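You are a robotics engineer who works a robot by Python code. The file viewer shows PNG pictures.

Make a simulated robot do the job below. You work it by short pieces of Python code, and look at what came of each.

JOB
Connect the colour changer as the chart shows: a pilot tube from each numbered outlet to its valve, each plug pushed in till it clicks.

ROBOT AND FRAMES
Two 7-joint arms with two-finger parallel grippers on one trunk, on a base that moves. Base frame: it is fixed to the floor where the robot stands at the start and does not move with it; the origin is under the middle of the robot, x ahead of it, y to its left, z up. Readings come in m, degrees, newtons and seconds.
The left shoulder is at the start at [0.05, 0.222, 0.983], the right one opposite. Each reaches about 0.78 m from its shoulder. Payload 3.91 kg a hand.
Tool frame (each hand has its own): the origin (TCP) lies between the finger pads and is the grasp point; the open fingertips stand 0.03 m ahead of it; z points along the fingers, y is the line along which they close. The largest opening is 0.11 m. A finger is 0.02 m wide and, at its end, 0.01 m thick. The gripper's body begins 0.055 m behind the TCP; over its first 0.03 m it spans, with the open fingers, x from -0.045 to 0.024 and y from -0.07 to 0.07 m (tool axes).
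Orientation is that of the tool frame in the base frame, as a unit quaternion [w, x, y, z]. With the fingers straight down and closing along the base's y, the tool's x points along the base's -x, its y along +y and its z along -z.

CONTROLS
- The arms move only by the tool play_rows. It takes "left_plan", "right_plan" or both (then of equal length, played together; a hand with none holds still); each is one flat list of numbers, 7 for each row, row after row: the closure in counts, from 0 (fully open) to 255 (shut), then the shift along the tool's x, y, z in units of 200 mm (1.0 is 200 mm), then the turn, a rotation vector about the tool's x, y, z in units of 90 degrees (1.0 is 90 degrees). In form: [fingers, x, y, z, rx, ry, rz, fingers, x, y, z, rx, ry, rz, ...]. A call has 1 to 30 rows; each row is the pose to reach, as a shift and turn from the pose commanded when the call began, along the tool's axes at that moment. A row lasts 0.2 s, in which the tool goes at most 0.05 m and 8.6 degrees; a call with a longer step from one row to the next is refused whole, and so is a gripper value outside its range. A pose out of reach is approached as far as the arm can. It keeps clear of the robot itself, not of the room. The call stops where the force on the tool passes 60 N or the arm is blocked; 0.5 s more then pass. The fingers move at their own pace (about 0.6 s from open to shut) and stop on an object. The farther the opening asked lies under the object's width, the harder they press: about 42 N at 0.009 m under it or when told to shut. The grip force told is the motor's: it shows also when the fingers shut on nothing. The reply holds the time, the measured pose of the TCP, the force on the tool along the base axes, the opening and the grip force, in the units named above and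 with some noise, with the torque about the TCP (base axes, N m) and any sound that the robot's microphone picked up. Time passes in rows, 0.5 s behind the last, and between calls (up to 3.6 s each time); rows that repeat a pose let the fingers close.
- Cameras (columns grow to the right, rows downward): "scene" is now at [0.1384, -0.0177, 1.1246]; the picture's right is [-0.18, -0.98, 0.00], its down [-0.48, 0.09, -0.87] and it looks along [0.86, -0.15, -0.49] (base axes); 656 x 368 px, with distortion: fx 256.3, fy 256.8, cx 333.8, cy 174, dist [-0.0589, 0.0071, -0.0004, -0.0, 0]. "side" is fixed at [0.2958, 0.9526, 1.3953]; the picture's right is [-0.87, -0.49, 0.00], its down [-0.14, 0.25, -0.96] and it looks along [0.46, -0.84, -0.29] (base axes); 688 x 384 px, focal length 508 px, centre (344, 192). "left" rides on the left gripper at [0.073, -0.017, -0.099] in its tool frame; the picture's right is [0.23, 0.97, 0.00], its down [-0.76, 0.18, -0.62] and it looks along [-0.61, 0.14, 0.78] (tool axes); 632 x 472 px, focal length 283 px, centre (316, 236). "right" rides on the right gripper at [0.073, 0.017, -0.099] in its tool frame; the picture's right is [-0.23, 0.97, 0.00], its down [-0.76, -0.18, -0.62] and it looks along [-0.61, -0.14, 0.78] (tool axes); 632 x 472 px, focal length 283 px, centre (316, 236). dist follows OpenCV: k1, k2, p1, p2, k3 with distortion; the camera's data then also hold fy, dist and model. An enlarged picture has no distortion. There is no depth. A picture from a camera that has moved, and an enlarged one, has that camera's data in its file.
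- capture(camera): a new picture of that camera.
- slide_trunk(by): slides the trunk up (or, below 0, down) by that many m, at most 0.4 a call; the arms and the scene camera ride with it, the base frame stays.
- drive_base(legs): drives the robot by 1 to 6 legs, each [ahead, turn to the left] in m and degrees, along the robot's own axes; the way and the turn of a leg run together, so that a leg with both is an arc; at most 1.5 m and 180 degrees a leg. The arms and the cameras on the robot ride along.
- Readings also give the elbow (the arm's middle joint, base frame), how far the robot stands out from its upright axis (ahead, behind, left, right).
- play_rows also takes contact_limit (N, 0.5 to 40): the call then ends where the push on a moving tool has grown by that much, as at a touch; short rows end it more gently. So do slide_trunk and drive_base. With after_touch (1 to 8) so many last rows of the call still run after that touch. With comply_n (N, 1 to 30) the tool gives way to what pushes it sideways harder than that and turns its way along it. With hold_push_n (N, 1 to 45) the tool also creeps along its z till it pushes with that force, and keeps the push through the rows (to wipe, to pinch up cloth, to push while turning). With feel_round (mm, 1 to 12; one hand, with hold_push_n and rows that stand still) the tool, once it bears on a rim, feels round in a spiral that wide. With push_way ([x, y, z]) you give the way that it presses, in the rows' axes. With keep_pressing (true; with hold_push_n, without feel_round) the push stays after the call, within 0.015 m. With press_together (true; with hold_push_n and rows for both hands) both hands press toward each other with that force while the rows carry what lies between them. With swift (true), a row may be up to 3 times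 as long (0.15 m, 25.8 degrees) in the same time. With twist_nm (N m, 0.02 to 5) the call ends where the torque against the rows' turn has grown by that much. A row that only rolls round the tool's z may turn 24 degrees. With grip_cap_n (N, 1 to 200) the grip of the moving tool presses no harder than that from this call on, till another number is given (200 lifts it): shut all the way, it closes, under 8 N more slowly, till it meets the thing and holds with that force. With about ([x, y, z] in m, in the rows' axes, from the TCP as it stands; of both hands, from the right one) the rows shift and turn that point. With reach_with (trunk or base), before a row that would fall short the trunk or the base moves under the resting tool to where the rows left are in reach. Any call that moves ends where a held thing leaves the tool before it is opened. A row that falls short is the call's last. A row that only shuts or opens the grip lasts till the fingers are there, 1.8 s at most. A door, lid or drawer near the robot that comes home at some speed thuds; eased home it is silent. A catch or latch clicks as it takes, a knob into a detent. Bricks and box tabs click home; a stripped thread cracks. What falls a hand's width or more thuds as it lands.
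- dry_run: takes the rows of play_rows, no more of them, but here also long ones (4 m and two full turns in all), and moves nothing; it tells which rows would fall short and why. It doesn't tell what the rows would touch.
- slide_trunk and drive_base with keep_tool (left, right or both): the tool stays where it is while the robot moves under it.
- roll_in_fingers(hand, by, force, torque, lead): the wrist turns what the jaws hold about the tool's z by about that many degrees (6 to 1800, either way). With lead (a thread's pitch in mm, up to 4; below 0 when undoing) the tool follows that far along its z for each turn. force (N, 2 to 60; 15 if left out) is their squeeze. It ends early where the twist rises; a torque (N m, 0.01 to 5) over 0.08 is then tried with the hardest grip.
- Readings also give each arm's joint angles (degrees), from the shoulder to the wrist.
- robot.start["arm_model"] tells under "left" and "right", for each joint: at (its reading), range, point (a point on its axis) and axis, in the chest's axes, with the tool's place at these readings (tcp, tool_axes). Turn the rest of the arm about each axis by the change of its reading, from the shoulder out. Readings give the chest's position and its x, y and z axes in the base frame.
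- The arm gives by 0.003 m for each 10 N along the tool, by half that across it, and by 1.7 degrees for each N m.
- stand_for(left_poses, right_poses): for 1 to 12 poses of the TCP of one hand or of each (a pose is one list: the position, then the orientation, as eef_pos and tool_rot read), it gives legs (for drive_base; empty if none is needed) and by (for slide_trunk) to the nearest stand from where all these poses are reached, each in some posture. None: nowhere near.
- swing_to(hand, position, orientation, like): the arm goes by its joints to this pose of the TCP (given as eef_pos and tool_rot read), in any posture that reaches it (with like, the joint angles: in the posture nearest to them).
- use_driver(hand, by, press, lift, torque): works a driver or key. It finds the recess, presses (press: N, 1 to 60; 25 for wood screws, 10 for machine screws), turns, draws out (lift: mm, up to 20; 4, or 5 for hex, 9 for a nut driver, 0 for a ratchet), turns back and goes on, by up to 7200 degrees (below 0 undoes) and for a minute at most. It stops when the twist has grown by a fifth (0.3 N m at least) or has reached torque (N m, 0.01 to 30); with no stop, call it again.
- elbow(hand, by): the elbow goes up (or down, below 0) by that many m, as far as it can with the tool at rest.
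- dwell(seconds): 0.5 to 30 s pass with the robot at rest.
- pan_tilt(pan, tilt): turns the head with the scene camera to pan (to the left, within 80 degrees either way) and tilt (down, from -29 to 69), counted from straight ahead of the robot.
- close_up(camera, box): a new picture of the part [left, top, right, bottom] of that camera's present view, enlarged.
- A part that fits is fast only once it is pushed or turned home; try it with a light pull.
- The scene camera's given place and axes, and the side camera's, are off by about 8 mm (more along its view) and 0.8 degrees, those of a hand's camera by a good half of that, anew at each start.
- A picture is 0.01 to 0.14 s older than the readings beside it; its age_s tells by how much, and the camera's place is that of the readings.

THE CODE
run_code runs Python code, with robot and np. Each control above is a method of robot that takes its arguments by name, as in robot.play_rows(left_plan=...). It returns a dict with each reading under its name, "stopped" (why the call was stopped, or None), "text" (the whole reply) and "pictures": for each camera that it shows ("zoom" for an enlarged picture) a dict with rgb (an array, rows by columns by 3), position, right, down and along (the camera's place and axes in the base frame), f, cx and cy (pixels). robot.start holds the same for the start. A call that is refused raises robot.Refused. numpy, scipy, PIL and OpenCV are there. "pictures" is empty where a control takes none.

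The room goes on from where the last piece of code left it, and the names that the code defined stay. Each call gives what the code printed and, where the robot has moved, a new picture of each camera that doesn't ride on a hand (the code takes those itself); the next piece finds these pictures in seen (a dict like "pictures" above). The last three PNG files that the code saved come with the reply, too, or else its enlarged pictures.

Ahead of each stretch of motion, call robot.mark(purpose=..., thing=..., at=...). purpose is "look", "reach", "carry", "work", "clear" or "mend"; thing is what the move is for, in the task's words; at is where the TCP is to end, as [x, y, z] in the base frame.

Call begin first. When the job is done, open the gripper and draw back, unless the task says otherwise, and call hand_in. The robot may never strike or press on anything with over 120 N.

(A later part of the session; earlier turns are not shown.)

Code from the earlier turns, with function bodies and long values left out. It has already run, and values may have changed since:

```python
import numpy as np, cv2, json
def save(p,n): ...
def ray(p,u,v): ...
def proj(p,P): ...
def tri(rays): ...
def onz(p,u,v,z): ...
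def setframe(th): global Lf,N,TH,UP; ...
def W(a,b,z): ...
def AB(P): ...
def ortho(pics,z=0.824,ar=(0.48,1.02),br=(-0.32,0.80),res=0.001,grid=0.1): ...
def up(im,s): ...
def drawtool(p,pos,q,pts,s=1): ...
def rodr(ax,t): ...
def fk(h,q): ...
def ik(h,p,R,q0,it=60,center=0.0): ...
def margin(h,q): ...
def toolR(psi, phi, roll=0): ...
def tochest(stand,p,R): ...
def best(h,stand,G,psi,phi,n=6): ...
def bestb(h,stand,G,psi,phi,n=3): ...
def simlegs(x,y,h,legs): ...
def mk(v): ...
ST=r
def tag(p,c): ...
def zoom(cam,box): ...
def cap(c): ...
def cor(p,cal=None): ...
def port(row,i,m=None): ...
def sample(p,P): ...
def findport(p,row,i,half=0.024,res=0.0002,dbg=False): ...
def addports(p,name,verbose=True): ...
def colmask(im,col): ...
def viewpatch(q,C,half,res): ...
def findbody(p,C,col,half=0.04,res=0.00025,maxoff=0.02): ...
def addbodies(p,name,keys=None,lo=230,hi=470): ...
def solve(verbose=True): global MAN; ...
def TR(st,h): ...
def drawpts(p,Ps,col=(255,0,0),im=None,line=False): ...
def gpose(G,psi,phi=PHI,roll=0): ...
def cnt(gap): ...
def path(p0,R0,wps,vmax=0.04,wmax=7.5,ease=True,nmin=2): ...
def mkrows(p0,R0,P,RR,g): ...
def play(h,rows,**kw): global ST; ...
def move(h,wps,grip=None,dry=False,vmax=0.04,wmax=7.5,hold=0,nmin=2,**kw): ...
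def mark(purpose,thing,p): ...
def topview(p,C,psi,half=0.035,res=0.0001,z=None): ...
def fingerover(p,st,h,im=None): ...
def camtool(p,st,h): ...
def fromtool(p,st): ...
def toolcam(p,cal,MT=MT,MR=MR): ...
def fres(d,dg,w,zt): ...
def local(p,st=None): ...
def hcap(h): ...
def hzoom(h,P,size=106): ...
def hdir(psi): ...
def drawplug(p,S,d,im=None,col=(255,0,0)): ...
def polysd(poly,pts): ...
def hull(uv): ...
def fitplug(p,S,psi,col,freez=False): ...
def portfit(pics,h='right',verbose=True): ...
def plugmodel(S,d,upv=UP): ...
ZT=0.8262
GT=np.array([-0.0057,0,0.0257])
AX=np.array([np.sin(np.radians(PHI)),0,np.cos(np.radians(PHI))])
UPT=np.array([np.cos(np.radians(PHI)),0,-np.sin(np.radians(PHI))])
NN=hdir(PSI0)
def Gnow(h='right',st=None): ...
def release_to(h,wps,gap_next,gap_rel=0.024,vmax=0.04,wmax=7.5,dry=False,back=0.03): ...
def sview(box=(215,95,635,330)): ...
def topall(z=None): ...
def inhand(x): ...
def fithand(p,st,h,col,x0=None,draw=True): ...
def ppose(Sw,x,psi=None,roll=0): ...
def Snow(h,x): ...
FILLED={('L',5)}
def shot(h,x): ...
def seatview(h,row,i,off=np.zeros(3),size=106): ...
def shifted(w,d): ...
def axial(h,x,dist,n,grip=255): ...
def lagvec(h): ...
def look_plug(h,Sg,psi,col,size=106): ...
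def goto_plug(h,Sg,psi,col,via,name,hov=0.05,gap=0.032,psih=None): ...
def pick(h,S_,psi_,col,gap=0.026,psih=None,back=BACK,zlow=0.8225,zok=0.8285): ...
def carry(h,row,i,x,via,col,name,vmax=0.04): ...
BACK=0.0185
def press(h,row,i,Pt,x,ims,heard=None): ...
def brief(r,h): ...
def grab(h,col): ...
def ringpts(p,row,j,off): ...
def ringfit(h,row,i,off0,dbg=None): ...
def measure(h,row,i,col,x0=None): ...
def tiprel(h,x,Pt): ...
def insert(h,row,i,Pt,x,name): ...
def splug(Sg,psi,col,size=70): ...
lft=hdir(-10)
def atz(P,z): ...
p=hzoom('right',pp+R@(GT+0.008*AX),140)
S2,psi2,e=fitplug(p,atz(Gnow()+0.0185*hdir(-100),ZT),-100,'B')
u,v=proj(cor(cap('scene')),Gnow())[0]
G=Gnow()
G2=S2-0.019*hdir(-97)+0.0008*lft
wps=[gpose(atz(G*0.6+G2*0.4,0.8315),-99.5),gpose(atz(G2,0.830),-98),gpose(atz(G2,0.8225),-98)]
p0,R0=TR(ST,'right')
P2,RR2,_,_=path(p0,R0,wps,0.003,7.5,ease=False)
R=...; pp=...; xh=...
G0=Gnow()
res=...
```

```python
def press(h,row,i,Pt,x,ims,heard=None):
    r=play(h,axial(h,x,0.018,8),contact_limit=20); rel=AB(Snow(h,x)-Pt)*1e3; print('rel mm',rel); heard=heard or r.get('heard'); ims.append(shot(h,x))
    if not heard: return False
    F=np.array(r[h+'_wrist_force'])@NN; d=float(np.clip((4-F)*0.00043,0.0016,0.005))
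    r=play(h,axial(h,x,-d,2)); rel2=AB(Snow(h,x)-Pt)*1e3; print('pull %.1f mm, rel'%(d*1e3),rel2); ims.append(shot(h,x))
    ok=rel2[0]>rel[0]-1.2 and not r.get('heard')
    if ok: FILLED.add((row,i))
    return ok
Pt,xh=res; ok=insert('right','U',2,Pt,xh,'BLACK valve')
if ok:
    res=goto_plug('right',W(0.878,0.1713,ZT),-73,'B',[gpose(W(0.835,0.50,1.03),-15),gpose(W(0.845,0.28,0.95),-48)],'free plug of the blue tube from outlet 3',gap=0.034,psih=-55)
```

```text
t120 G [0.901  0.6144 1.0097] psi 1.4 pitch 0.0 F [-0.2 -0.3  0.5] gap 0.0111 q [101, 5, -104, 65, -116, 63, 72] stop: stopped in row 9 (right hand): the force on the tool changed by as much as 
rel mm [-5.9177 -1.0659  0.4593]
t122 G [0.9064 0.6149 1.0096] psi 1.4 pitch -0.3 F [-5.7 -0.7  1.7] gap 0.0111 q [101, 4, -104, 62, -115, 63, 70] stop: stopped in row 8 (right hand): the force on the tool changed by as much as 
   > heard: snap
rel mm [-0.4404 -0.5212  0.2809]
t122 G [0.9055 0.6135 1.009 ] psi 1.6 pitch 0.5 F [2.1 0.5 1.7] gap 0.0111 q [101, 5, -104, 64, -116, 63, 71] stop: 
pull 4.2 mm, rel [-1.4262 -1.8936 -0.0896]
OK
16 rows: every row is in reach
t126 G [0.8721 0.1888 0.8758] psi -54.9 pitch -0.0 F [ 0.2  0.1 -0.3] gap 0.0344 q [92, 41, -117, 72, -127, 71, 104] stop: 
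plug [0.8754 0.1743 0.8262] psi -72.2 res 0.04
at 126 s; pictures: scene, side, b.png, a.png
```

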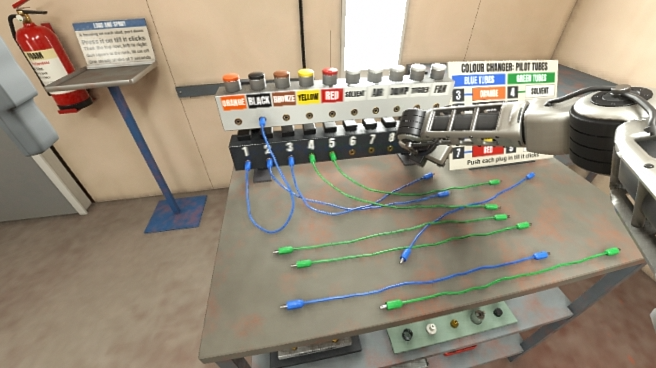

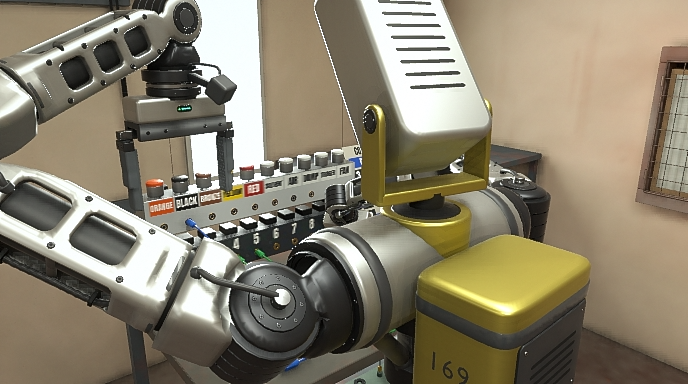

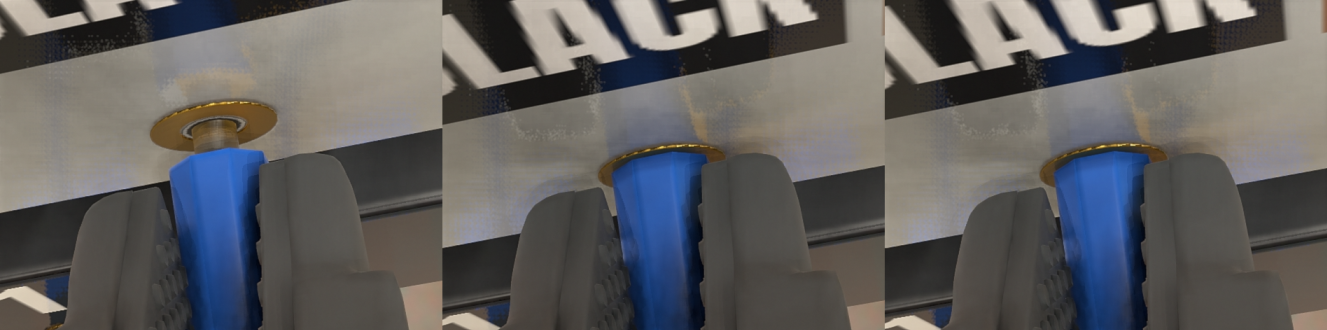

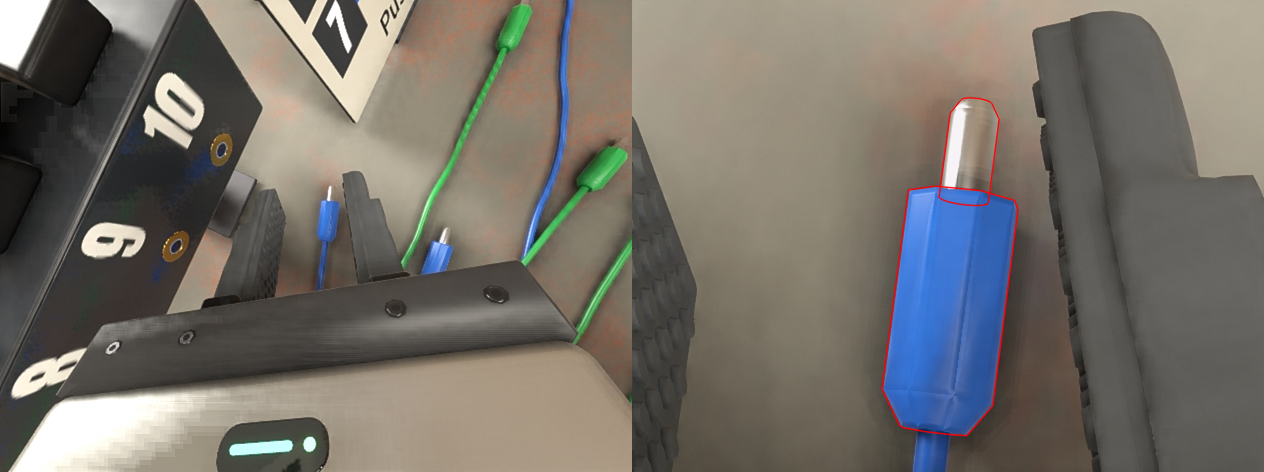

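```python
S_,psi_,e=res
xh=pick('right',S_,psi_,'B',gap=0.028,psih=-60,back=0.0175)
if xh is not None:
    G0=Gnow(); tg=port('U',1)
    wps=[gpose(G0+0.04*UP+0.015*Lf-0.01*N,-57),gpose(W(0.825,0.33,0.965),-35),gpose(W(0.83,0.52,1.035),-10)]
    r=move('right',wps+[gpose(W(0.845,0.64,1.035),0),ppose(tg-NN*0.026,xh)],dry=True)
    if 'every row' in r['text']:
        mark('carry','blue tube from outlet 3 to the ORANGE valve',ppose(tg,xh)[0]); move('right',wps,vmax=0.032)
        save(up(zoom('scene',[225,110,525,278])['rgb'],2),'a.png')
```

```text
t129 G [0.8701 0.1914 0.8261] psi -60.3 pitch -0.0 F [-0.4 -0.7  0.7] gap 0.0281 q [87, 36, -118, 63, -126, 70, 110] stop: stopped in row 7 (right hand): the force on the tool changed by as much as 
t130 G [0.8701 0.1916 0.8261] psi -60.3 pitch -0.0 F [-0.3  0.1 -0.5] gap 0.0111 q [87, 36, -118, 63, -126, 70, 110] stop: 
in hand: f 20.1 y -0.3 u -0.2 yaw 0.9 pitch 0.2 | tip f 32.1 y 0.2 u -0.1 | n 61 res 0.10
16 rows: every row is in reach
t133 G [0.8268 0.5207 1.035 ] psi -10.0 pitch 0.1 F [ 0.2 -0.6  0.1] gap 0.0111 q [109, 22, -105, 95, -118, 78, 91] stop:
at 133 s; pictures: scene, side, c.png, a.png
```

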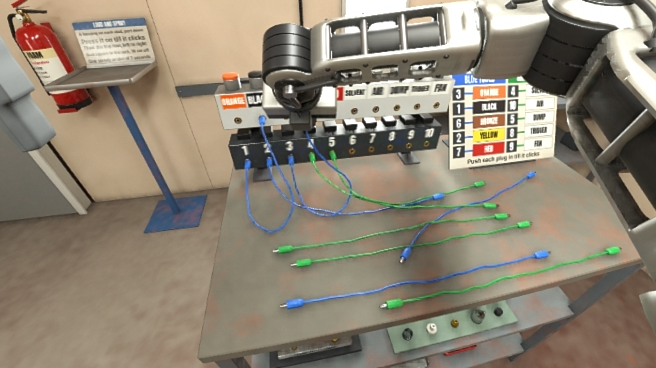

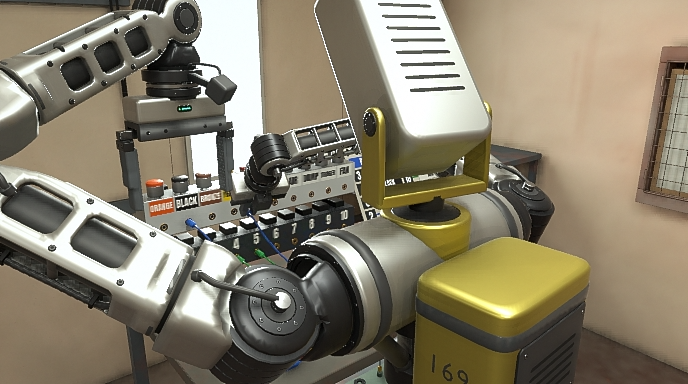

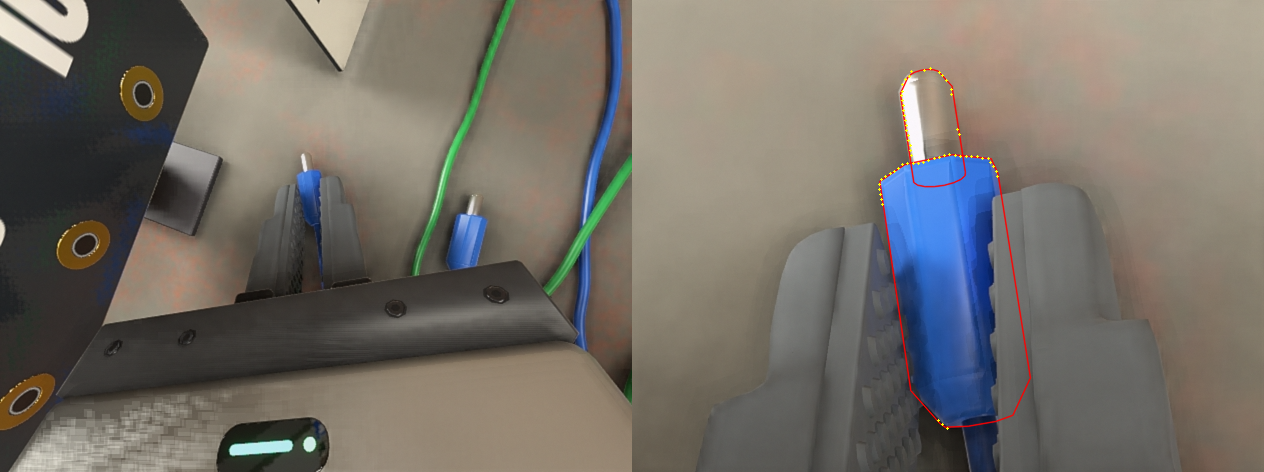

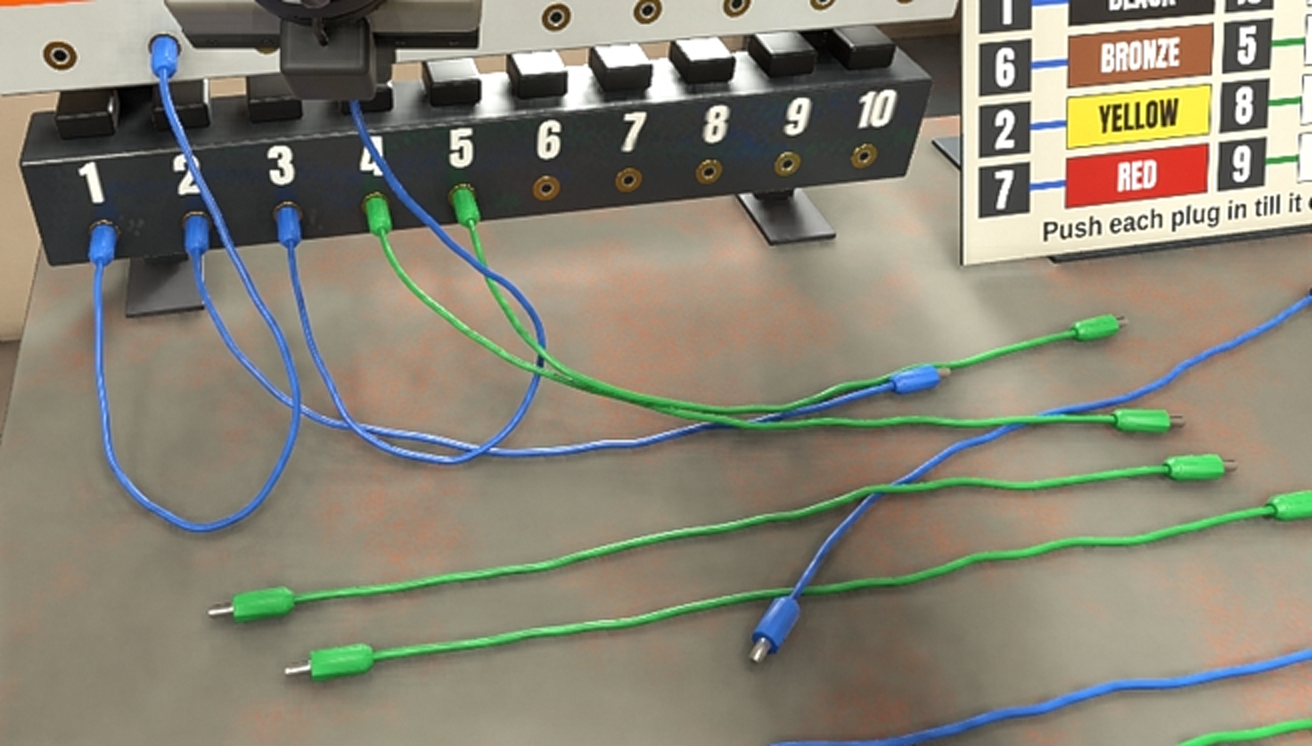

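```python
res=carry('right','U',1,xh,[gpose(W(0.84,0.635,1.035),-2)],'B','blue tube from outlet 3 to the ORANGE valve',vmax=0.03)
```

```text
8 rows: every row is in reach
t135 G [0.8782 0.669  1.009 ] psi 0.3 pitch 0.4 F [ 0.2  0.4 -0.2] gap 0.0111 q [101, -3, -103, 60, -117, 67, 77] stop: 
ringfit [(1, 72), (2, 26), (3, 72)] offset mm [ 0.0365 -1.1441  0.5402] R 8.25 res 0.10
in hand: f 20.1 y -0.2 u 0.1 yaw 1.0 pitch 0.5 | tip f 32.1 y 0.3 u 0.4 | n 60 res 0.06
tip rel port mm [-13.4027  -0.2154  -0.1696]
at 135 s; pictures: scene, side, a.png
```

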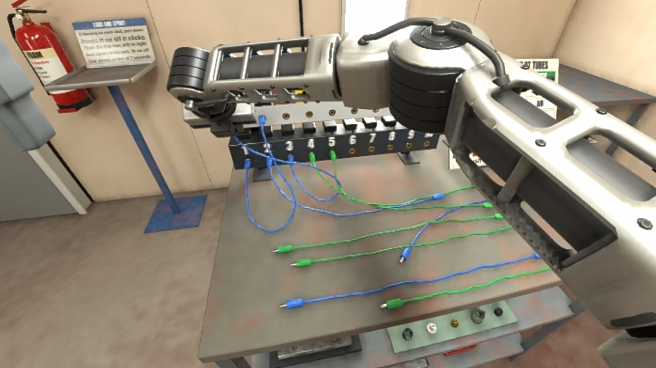

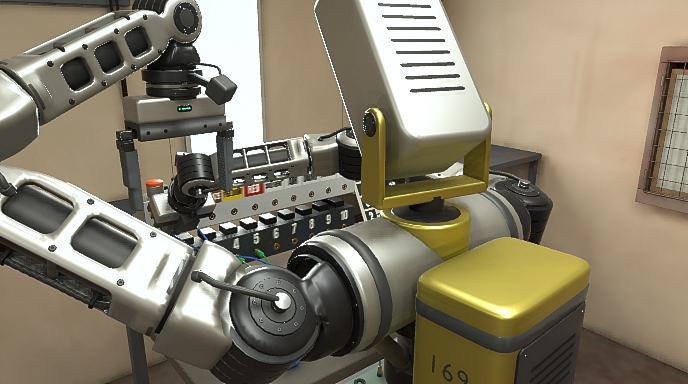

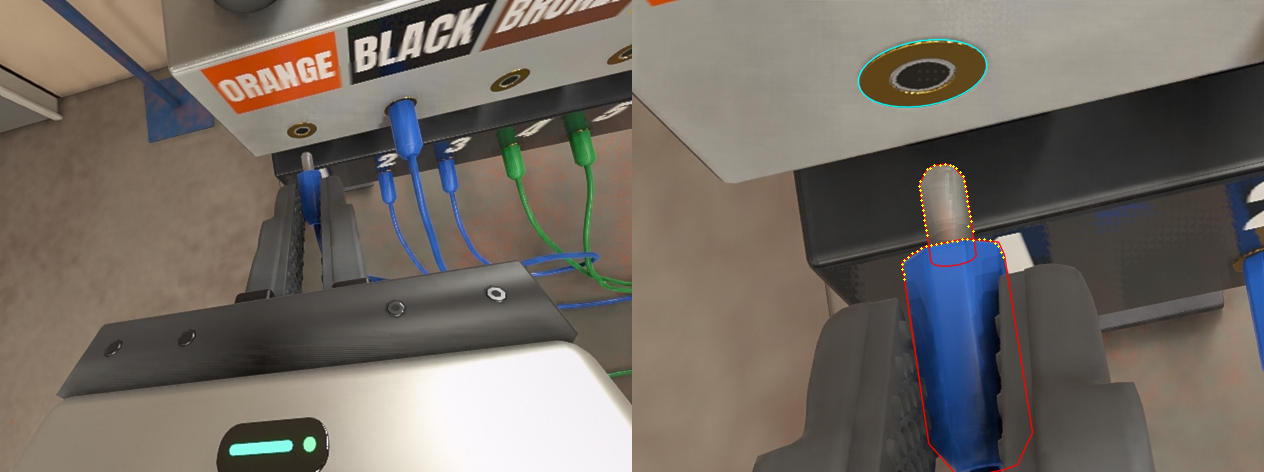

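```python
Pt,xh=res; ok=insert('right','U',1,Pt,xh,'ORANGE valve')
save(topall(),'c.png'); o=splug(W(0.793,0.19,ZT),-85,'B'); save(up(o[2],2),'a.png')
```

```text
t138 G [0.8975 0.6692 1.0106] psi 0.9 pitch -0.7 F [-1.4 -2.9  0.5] gap 0.0111 q [100, -6, -102, 51, -114, 65, 69] stop: stopped in row 8 (right hand): the force on the tool changed by as much as 
rel mm [-6.0877  0.277   0.9868]
t140 G [0.9042 0.6683 1.0098] psi 1.1 pitch -1.0 F [-6.5 -3.7  2.4] gap 0.0111 q [99, -7, -102, 48, -114, 65, 67] stop: stopped in row 8 (right hand): the force on the tool changed by as much as 
   > heard: snap
rel mm [ 0.5945 -0.4839  0.0239]
t140 G [0.9042 0.6682 1.0095] psi 0.9 pitch -0.1 F [4.5 0.5 0.1] gap 0.0111 q [99, -6, -102, 50, -115, 64, 69] stop: 
pull 4.5 mm, rel [ 0.6431 -0.6222  0.022 ]
OK
scene plug [0.7888 0.1877 0.8262] psi -81.3 res 0.13
at 140 s; pictures: scene, side, b.png, c.png, a.png
```

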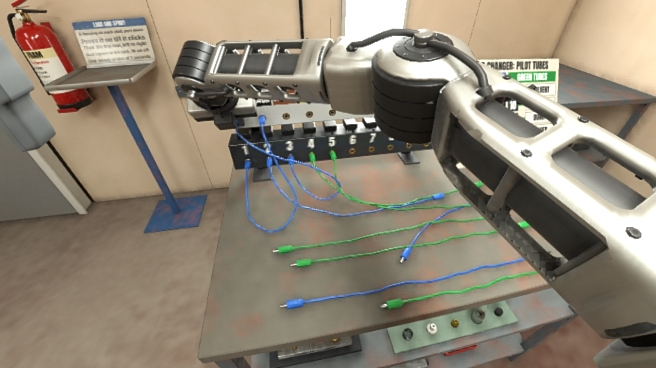

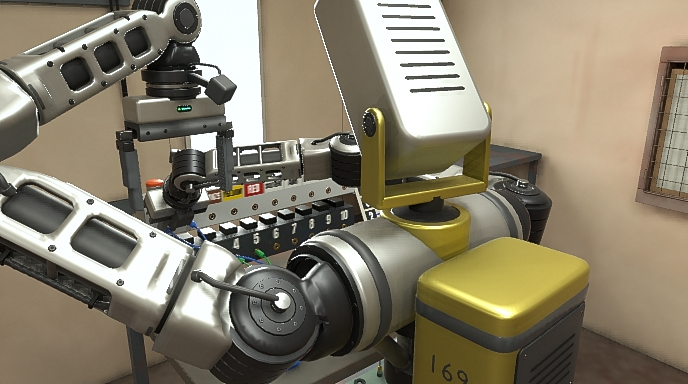

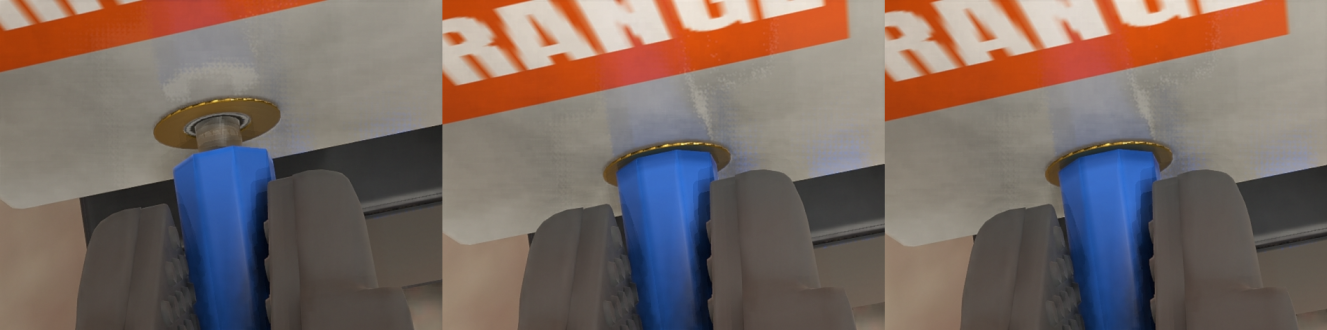

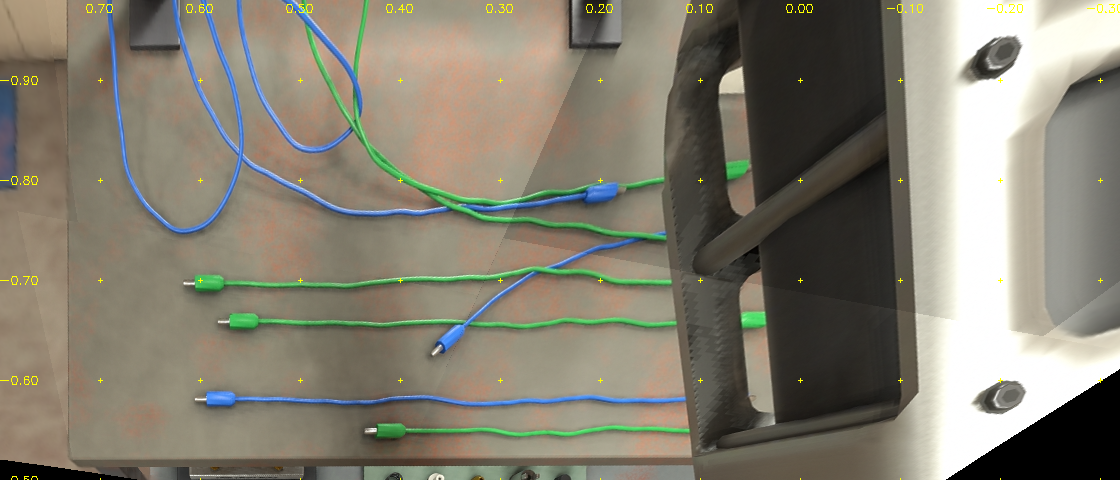

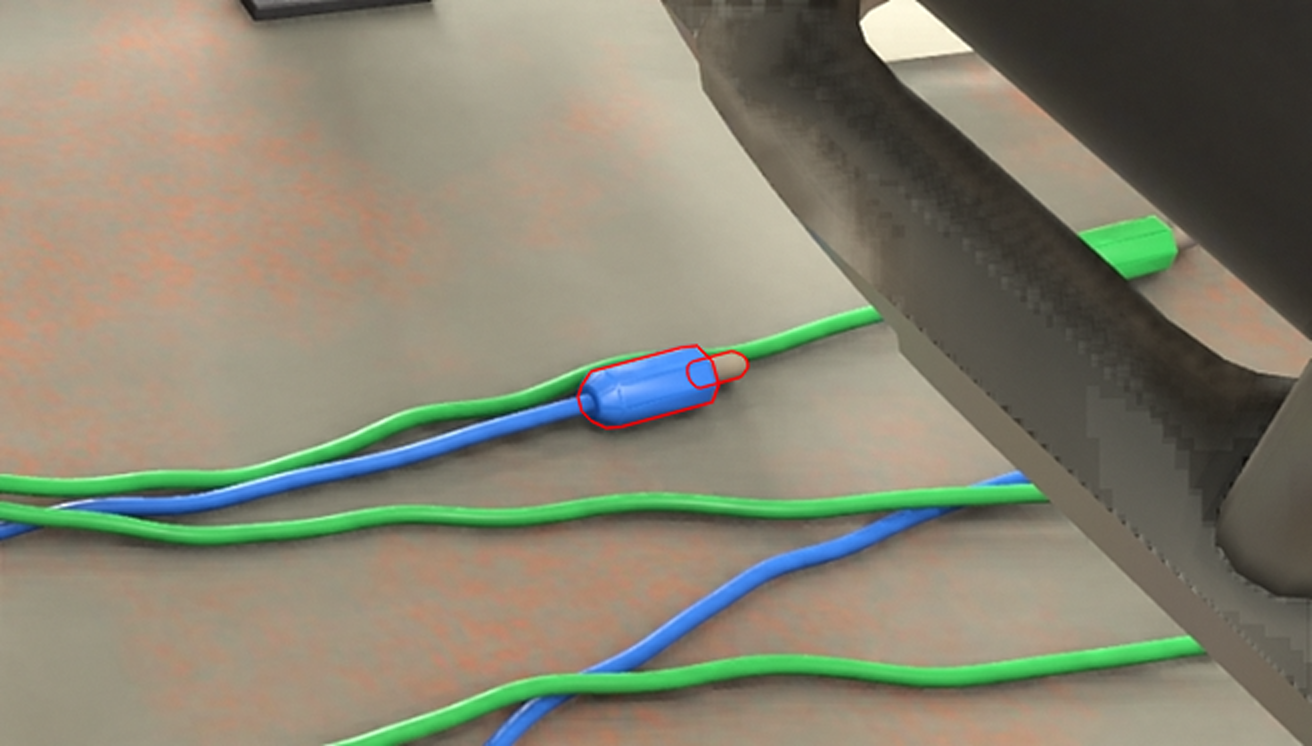

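```python
res=goto_plug('right',W(0.7875,0.19,ZT),-81,'B',[gpose(W(0.83,0.58,1.05),-8),gpose(W(0.79,0.32,0.98),-58)],'free plug of the blue tube from outlet 2',gap=0.04)
S_,psi_,e=res
save(topview(hzoom('right',S_-0.012*hdir(psi_),190),S_-BACK*hdir(psi_)-0.003*UP,psi_,half=0.045),'b.png')
```

```text
18 rows: every row is in reach
t144 G [0.7848 0.2088 0.8776] psi -80.8 pitch -0.1 F [-1.1  0.7  0.3] gap 0.0405 q [95, 40, -118, 81, -118, 94, 129] stop: 
plug [0.7857 0.1914 0.8262] psi -81.6 res 0.04
at 145 s; pictures: scene, side, a.png, b.png
```

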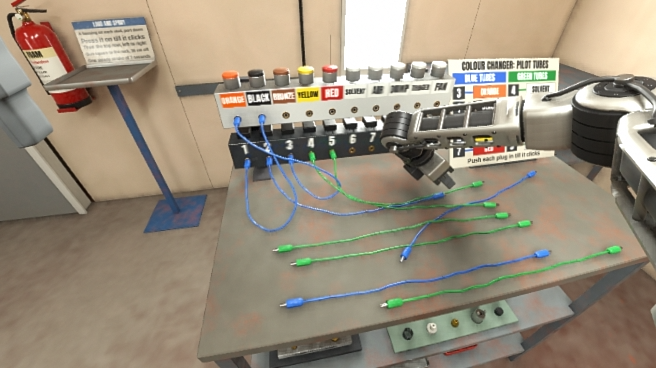

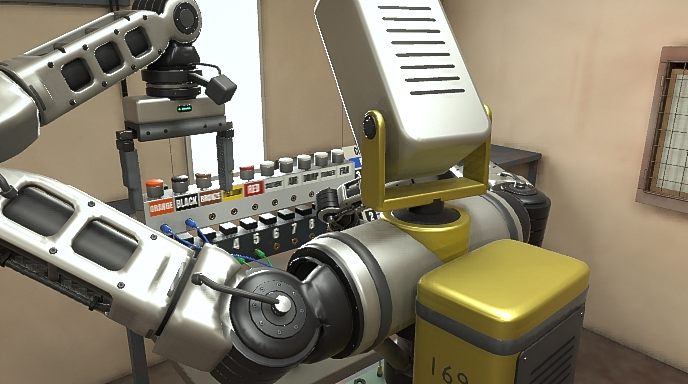

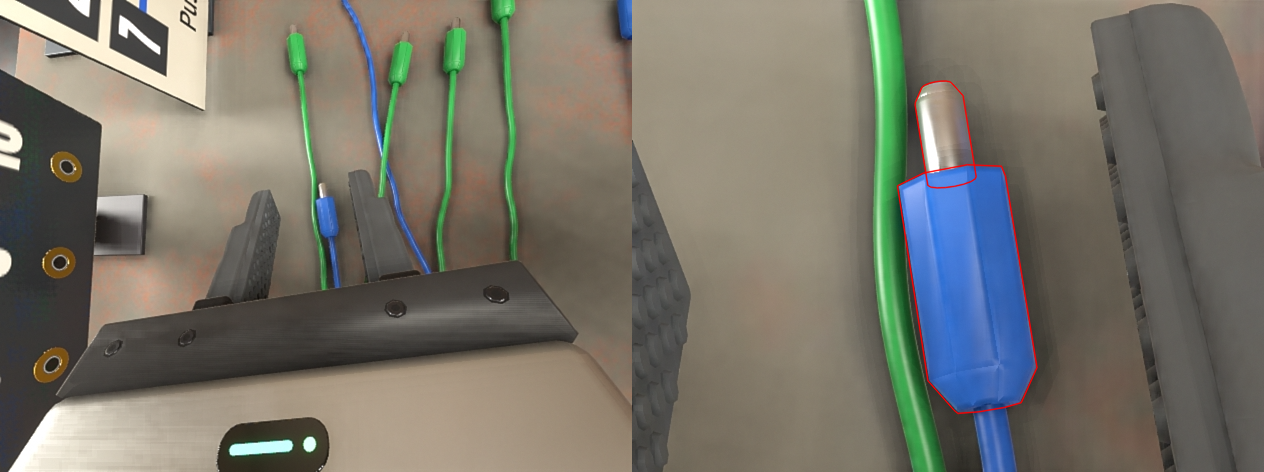

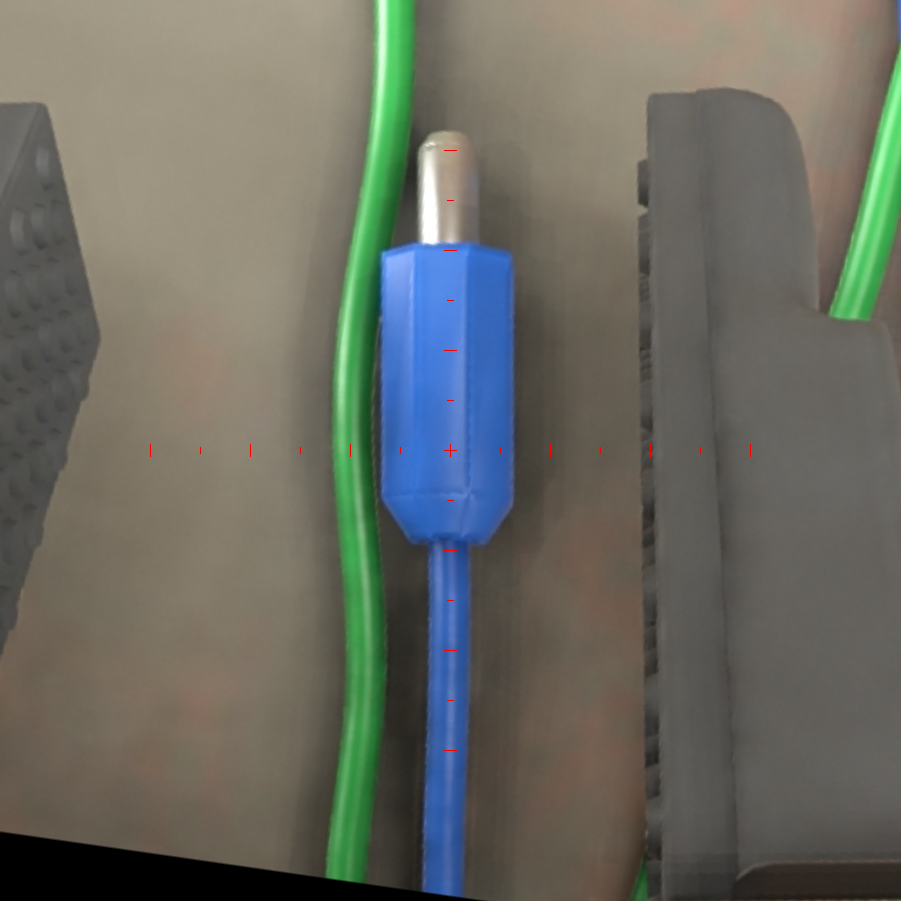

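```python
def slide_pick(h,S_,psi_,side,s,back=0.020,zs=0.8322,g0=0.022,g1=0.016,psih=None):
    G=S_-back*hdir(psi_); e=hdir(psi_+90*side); psih=psi_ if psih is None else psih
    w0=gpose(atz(G,0.843),psih); w1=gpose(atz(G+0.001*e,zs),psih)
    wps=[gpose(atz(G+(s+0.0008)*e,zs-0.0004),psih),gpose(atz(G+s*e,0.829),psih),gpose(atz(G+s*e,0.8225),psih)]
    p0,R0=TR(ST,h); P0,RR0,_,_=path(p0,R0,[w0],0.02,7.5,ease=False); P1,RR1,_,_=path(*w0,[w1],0.005,7.5,ease=False); P2,RR2,_,_=path(*w1,wps,0.0035,7.5,ease=False)
    g=np.r_[[cnt(g0)]*(len(P0)+len(P1)),[cnt(g1)]*len(P2)]
    r=play(h,mkrows(p0,R0,np.vstack([P0,P1,P2]),np.concatenate([RR0,RR1,RR2]),g),contact_limit=3)
    pp,R=TR(ST,h); p=hzoom(h,pp+R@(GT+0.008*AX),160); return p
p=slide_pick('right',S_,psi_,-1,0.012)
S2,psi2,e=fitplug(p,atz(Gnow()+0.0185*hdir(psi_),ZT),psi_,'B'); pp,R=TR(ST,'right'); f=(R.T@(S2-pp)-GT)@AX; print(AB(S2),psi2,e,f)
save(drawplug(p,S2,hdir(psi2)),'a.png'); xh=None
if Gnow()[2]<0.8288 and 0.016<f<0.023: xh=grab('right','B')
```

```text
t149 G [0.7721 0.2081 0.8263] psi -81.7 pitch 0.3 F [-0.6 -0.8  0.3] gap 0.0163 q [88, 39, -119, 80, -120, 90, 135] stop: stopped in row 15 (right hand): the force on the tool changed by as much as
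[0.7739 0.1901 0.8262] -85.94473775830325 0.08819504982746179 0.018091090024980053
t150 G [0.772  0.2082 0.8264] psi -81.8 pitch 0.2 F [-0.3 -0.1  0.3] gap 0.011 q [88, 39, -119, 80, -120, 90, 135] stop: 
in hand: f 18.9 y -0.1 u 0.0 yaw -0.2 pitch 1.3 | tip f 30.9 y -0.3 u 0.7 | n 67 res 0.04
at 150 s; pictures: scene, side, a.png, c.png
```

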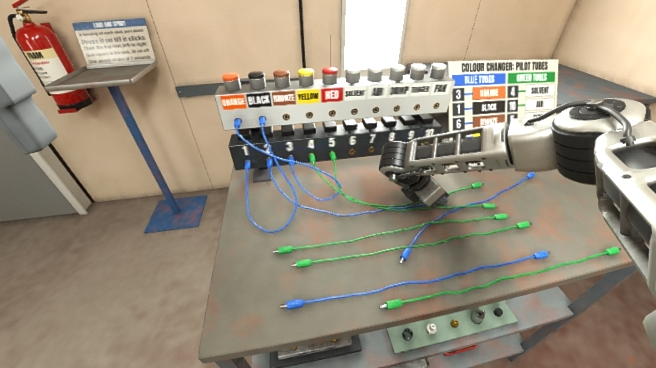

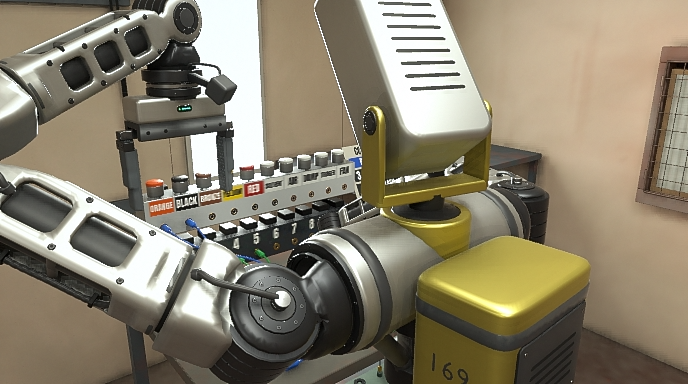

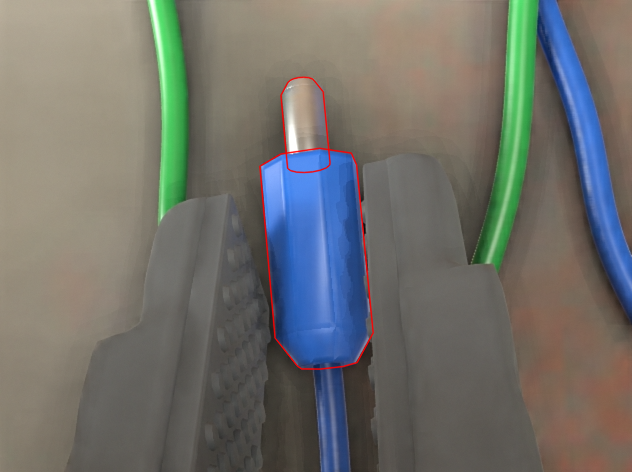

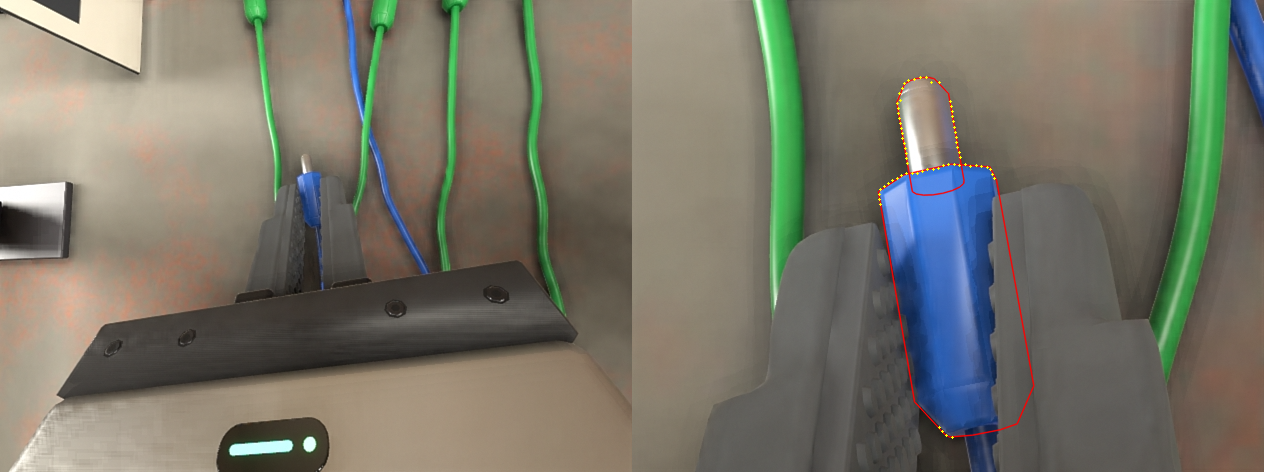

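```python
G0=Gnow()
res=carry('right','U',4,xh,[gpose(G0+0.04*UP+0.02*Lf,-79),gpose(W(0.785,0.35,0.965),-48),gpose(W(0.83,0.485,1.012),-10)],'B','blue tube from outlet 2 to the YELLOW valve',vmax=0.032)
```

```text
15 rows: every row is in reach
t153 G [0.8773 0.5102 1.0092] psi 0.4 pitch 0.5 F [ 0.1  0.  -0.4] gap 0.011 q [105, 25, -107, 87, -120, 63, 76] stop: 
ringfit [(2, 22), (3, 72), (4, 72), (5, 72), (6, 72)] offset mm [ 0.043  -1.2697  0.8305] R 8.25 res 0.11
in hand: f 18.8 y -0.1 u 0.5 yaw 0.5 pitch 1.3 | tip f 30.8 y 0.1 u 1.2 | n 60 res 0.06
tip rel port mm [-15.9899   3.5898   0.6442]
at 153 s; pictures: scene, side, a.png
```

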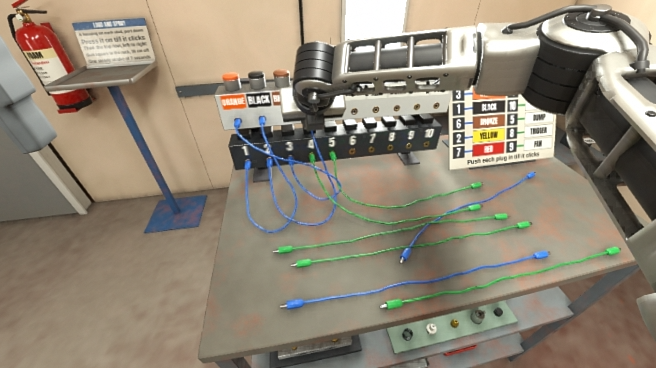

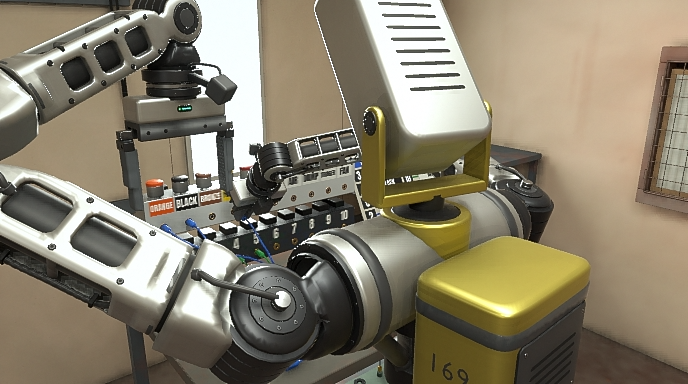

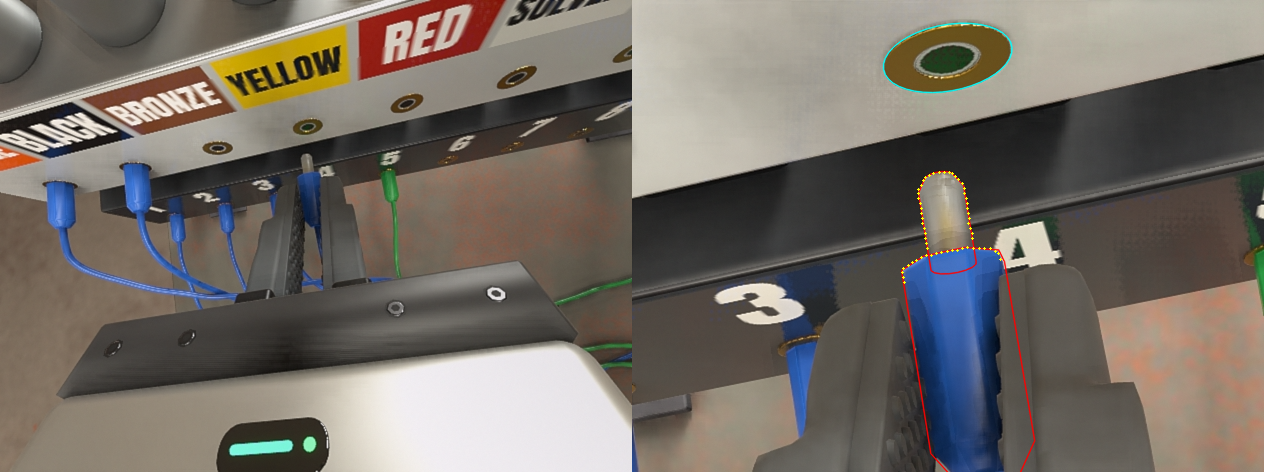

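```python
Pt,xh=res; ok=insert('right','U',4,Pt,xh,'YELLOW valve')
save(topall(),'c.png'); save(up(zoom('scene',[225,110,545,290])['rgb'],2),'a.png'); print(ST['chest position'])
```

```text
t154 G [0.8896 0.5065 1.0097] psi 0.3 pitch -0.0 F [ 0.2 -0.1 -0.9] gap 0.011 q [105, 25, -107, 84, -118, 62, 74] stop: 
tip [-3.6687 -0.2179  0.8275]
t156 G [0.895  0.5063 1.0096] psi 0.9 pitch -0.3 F [-0.7  1.1  2. ] gap 0.011 q [104, 24, -106, 82, -117, 61, 72] stop: stopped in row 6 (right hand): the force on the tool changed by as much as 
rel mm [-10.3434  -0.2212   0.6817]
NOT OK
[0.4437, 0.4394, 1.1395]
at 156 s; pictures: scene, side, b.png, c.png, a.png
```

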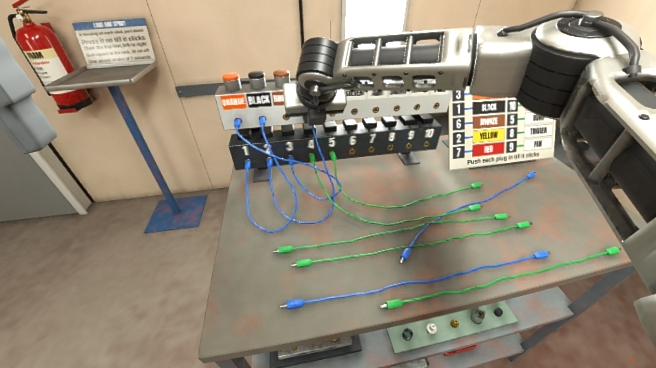

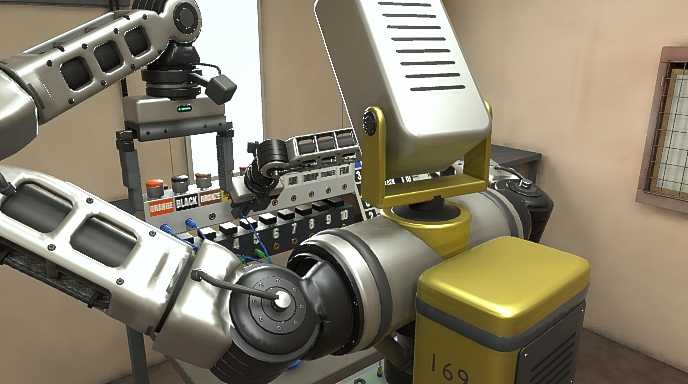

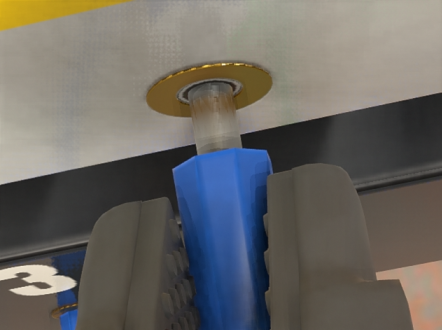

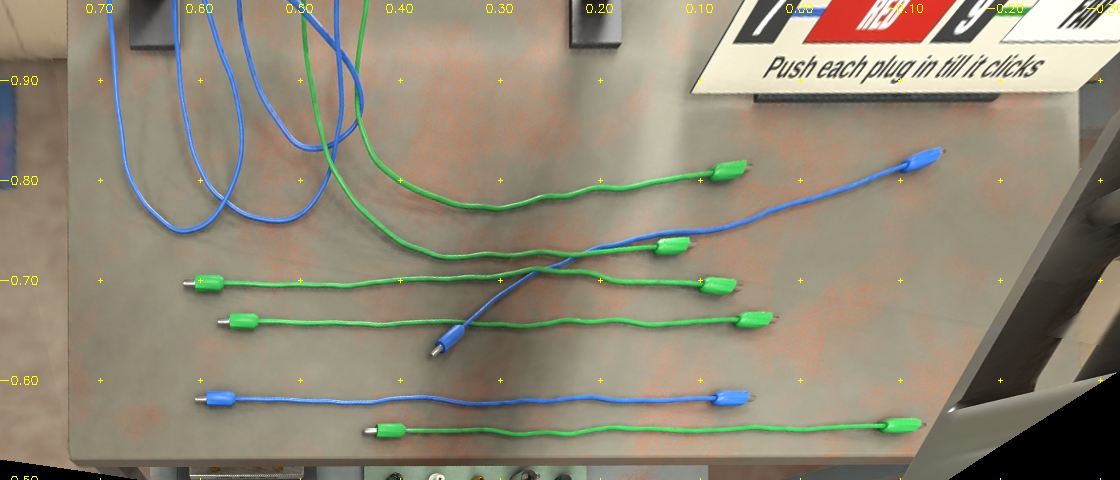

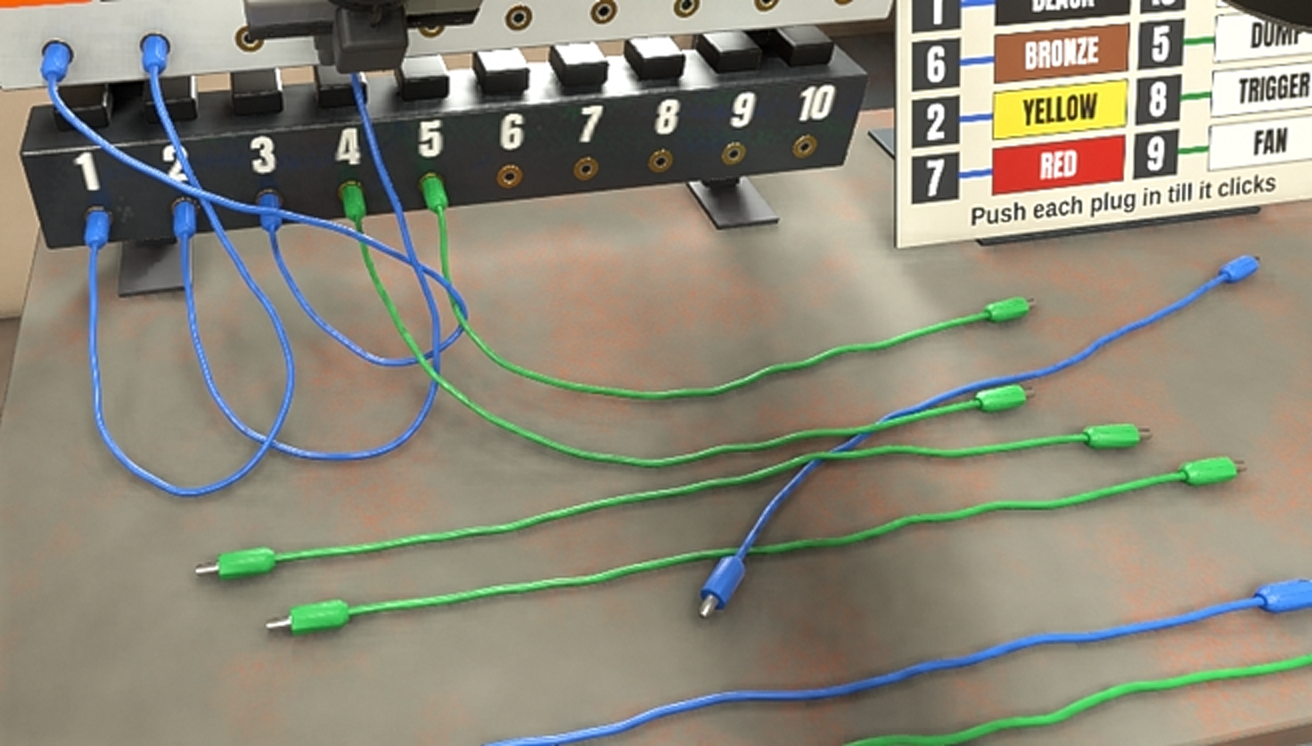

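```python
FILLED.add(('U',4)); off=ringfit('right','U',4,Pt-port('U',4)); FILLED.discard(('U',4))
print(tiprel('right',xh,port('U',4)+off), ST['right_ft_torque'])
pp,R=TR(ST,'right'); p=hzoom('right',pp+R@(GT+0.028*AX),80); im=p['rgb'].copy()
an=np.linspace(0,2*np.pi,40)
for rr in(0.0083,0.0035): drawpts(p,port('U',4)+off+rr*(np.cos(an)[:,None]*np.cross(UP,NN)+np.sin(an)[:,None]*UP),im=im,col=(0,255,255),line=True)
S,d=inhand(xh); drawplug(p,pp+R@S,R@d,im=im)
save(np.hstack([p['rgb'],im]),'a.png')
```

```text
ringfit [(2, 21), (3, 72), (4, 30), (5, 72), (6, 72)] offset mm [ 0.111  -1.4091  1.0665] R 8.29 res 0.15
[ 1.5882 -0.0015  0.3785] [-0.03, -0.05, 0.04]
at 156 s; pictures: a.png
```

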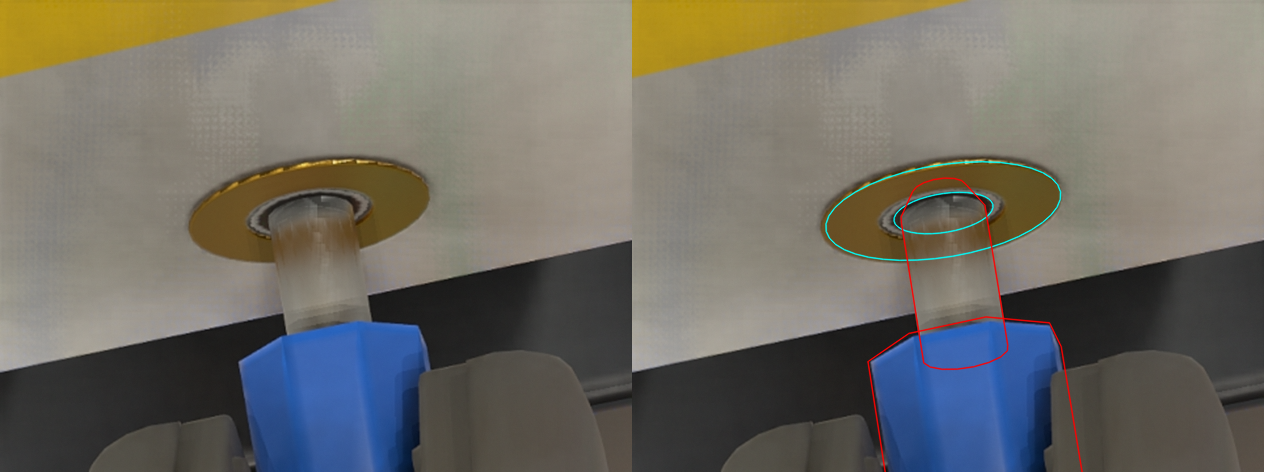

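```python
def nudge_in(h,row,i,Pt,x,dy,dz):
    d=inhand(x)[1]; rows=[]
    for k in range(1,7): rows+=[255]+[float(v) for v in (d*0.011*(k-1)/5+UPT*dz+np.array([0,dy,0]))/0.2]+[0,0,0]
    r=play(h,rows,contact_limit=10); rel=AB(Snow(h,x)-Pt)*1e3; print('rel mm',rel); ims=[shot(h,x)]; ok=False
    if rel[0]>-8: ok=press(h,row,i,Pt,x,ims,r.get('heard'))
    print('OK' if ok else 'NOT OK'); save(cv2.resize(np.hstack(ims),None,fx=0.7,fy=0.7,interpolation=cv2.INTER_AREA),'b.png'); return ok
ok=nudge_in('right','U',4,Pt,xh,-0.0002,0.0008)
```

```text
t158 G [0.9014 0.5053 1.0082] psi 1.1 pitch -0.8 F [-2.4 -0.   2.8] gap 0.011 q [104, 23, -106, 80, -116, 60, 70] stop: stopped in row 6 (right hand): the force on the tool changed by as much as 
rel mm [-3.8449 -1.0873 -0.9222]
t160 G [0.9062 0.5054 1.0092] psi 0.8 pitch -0.9 F [-5.9  0.1  4.6] gap 0.011 q [103, 23, -105, 78, -116, 61, 69] stop: stopped in row 8 (right hand): the force on the tool changed by as much as 
   > heard: snap
rel mm [ 0.8896 -1.0708  0.0745]
t161 G [0.9061 0.5054 1.0089] psi 1.0 pitch 0.0 F [1.6 2.2 1.8] gap 0.011 q [103, 23, -105, 79, -117, 60, 70] stop: 
pull 4.3 mm, rel [ 0.788  -1.0279  0.0793]
OK
at 161 s; pictures: scene, side, b.png
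```

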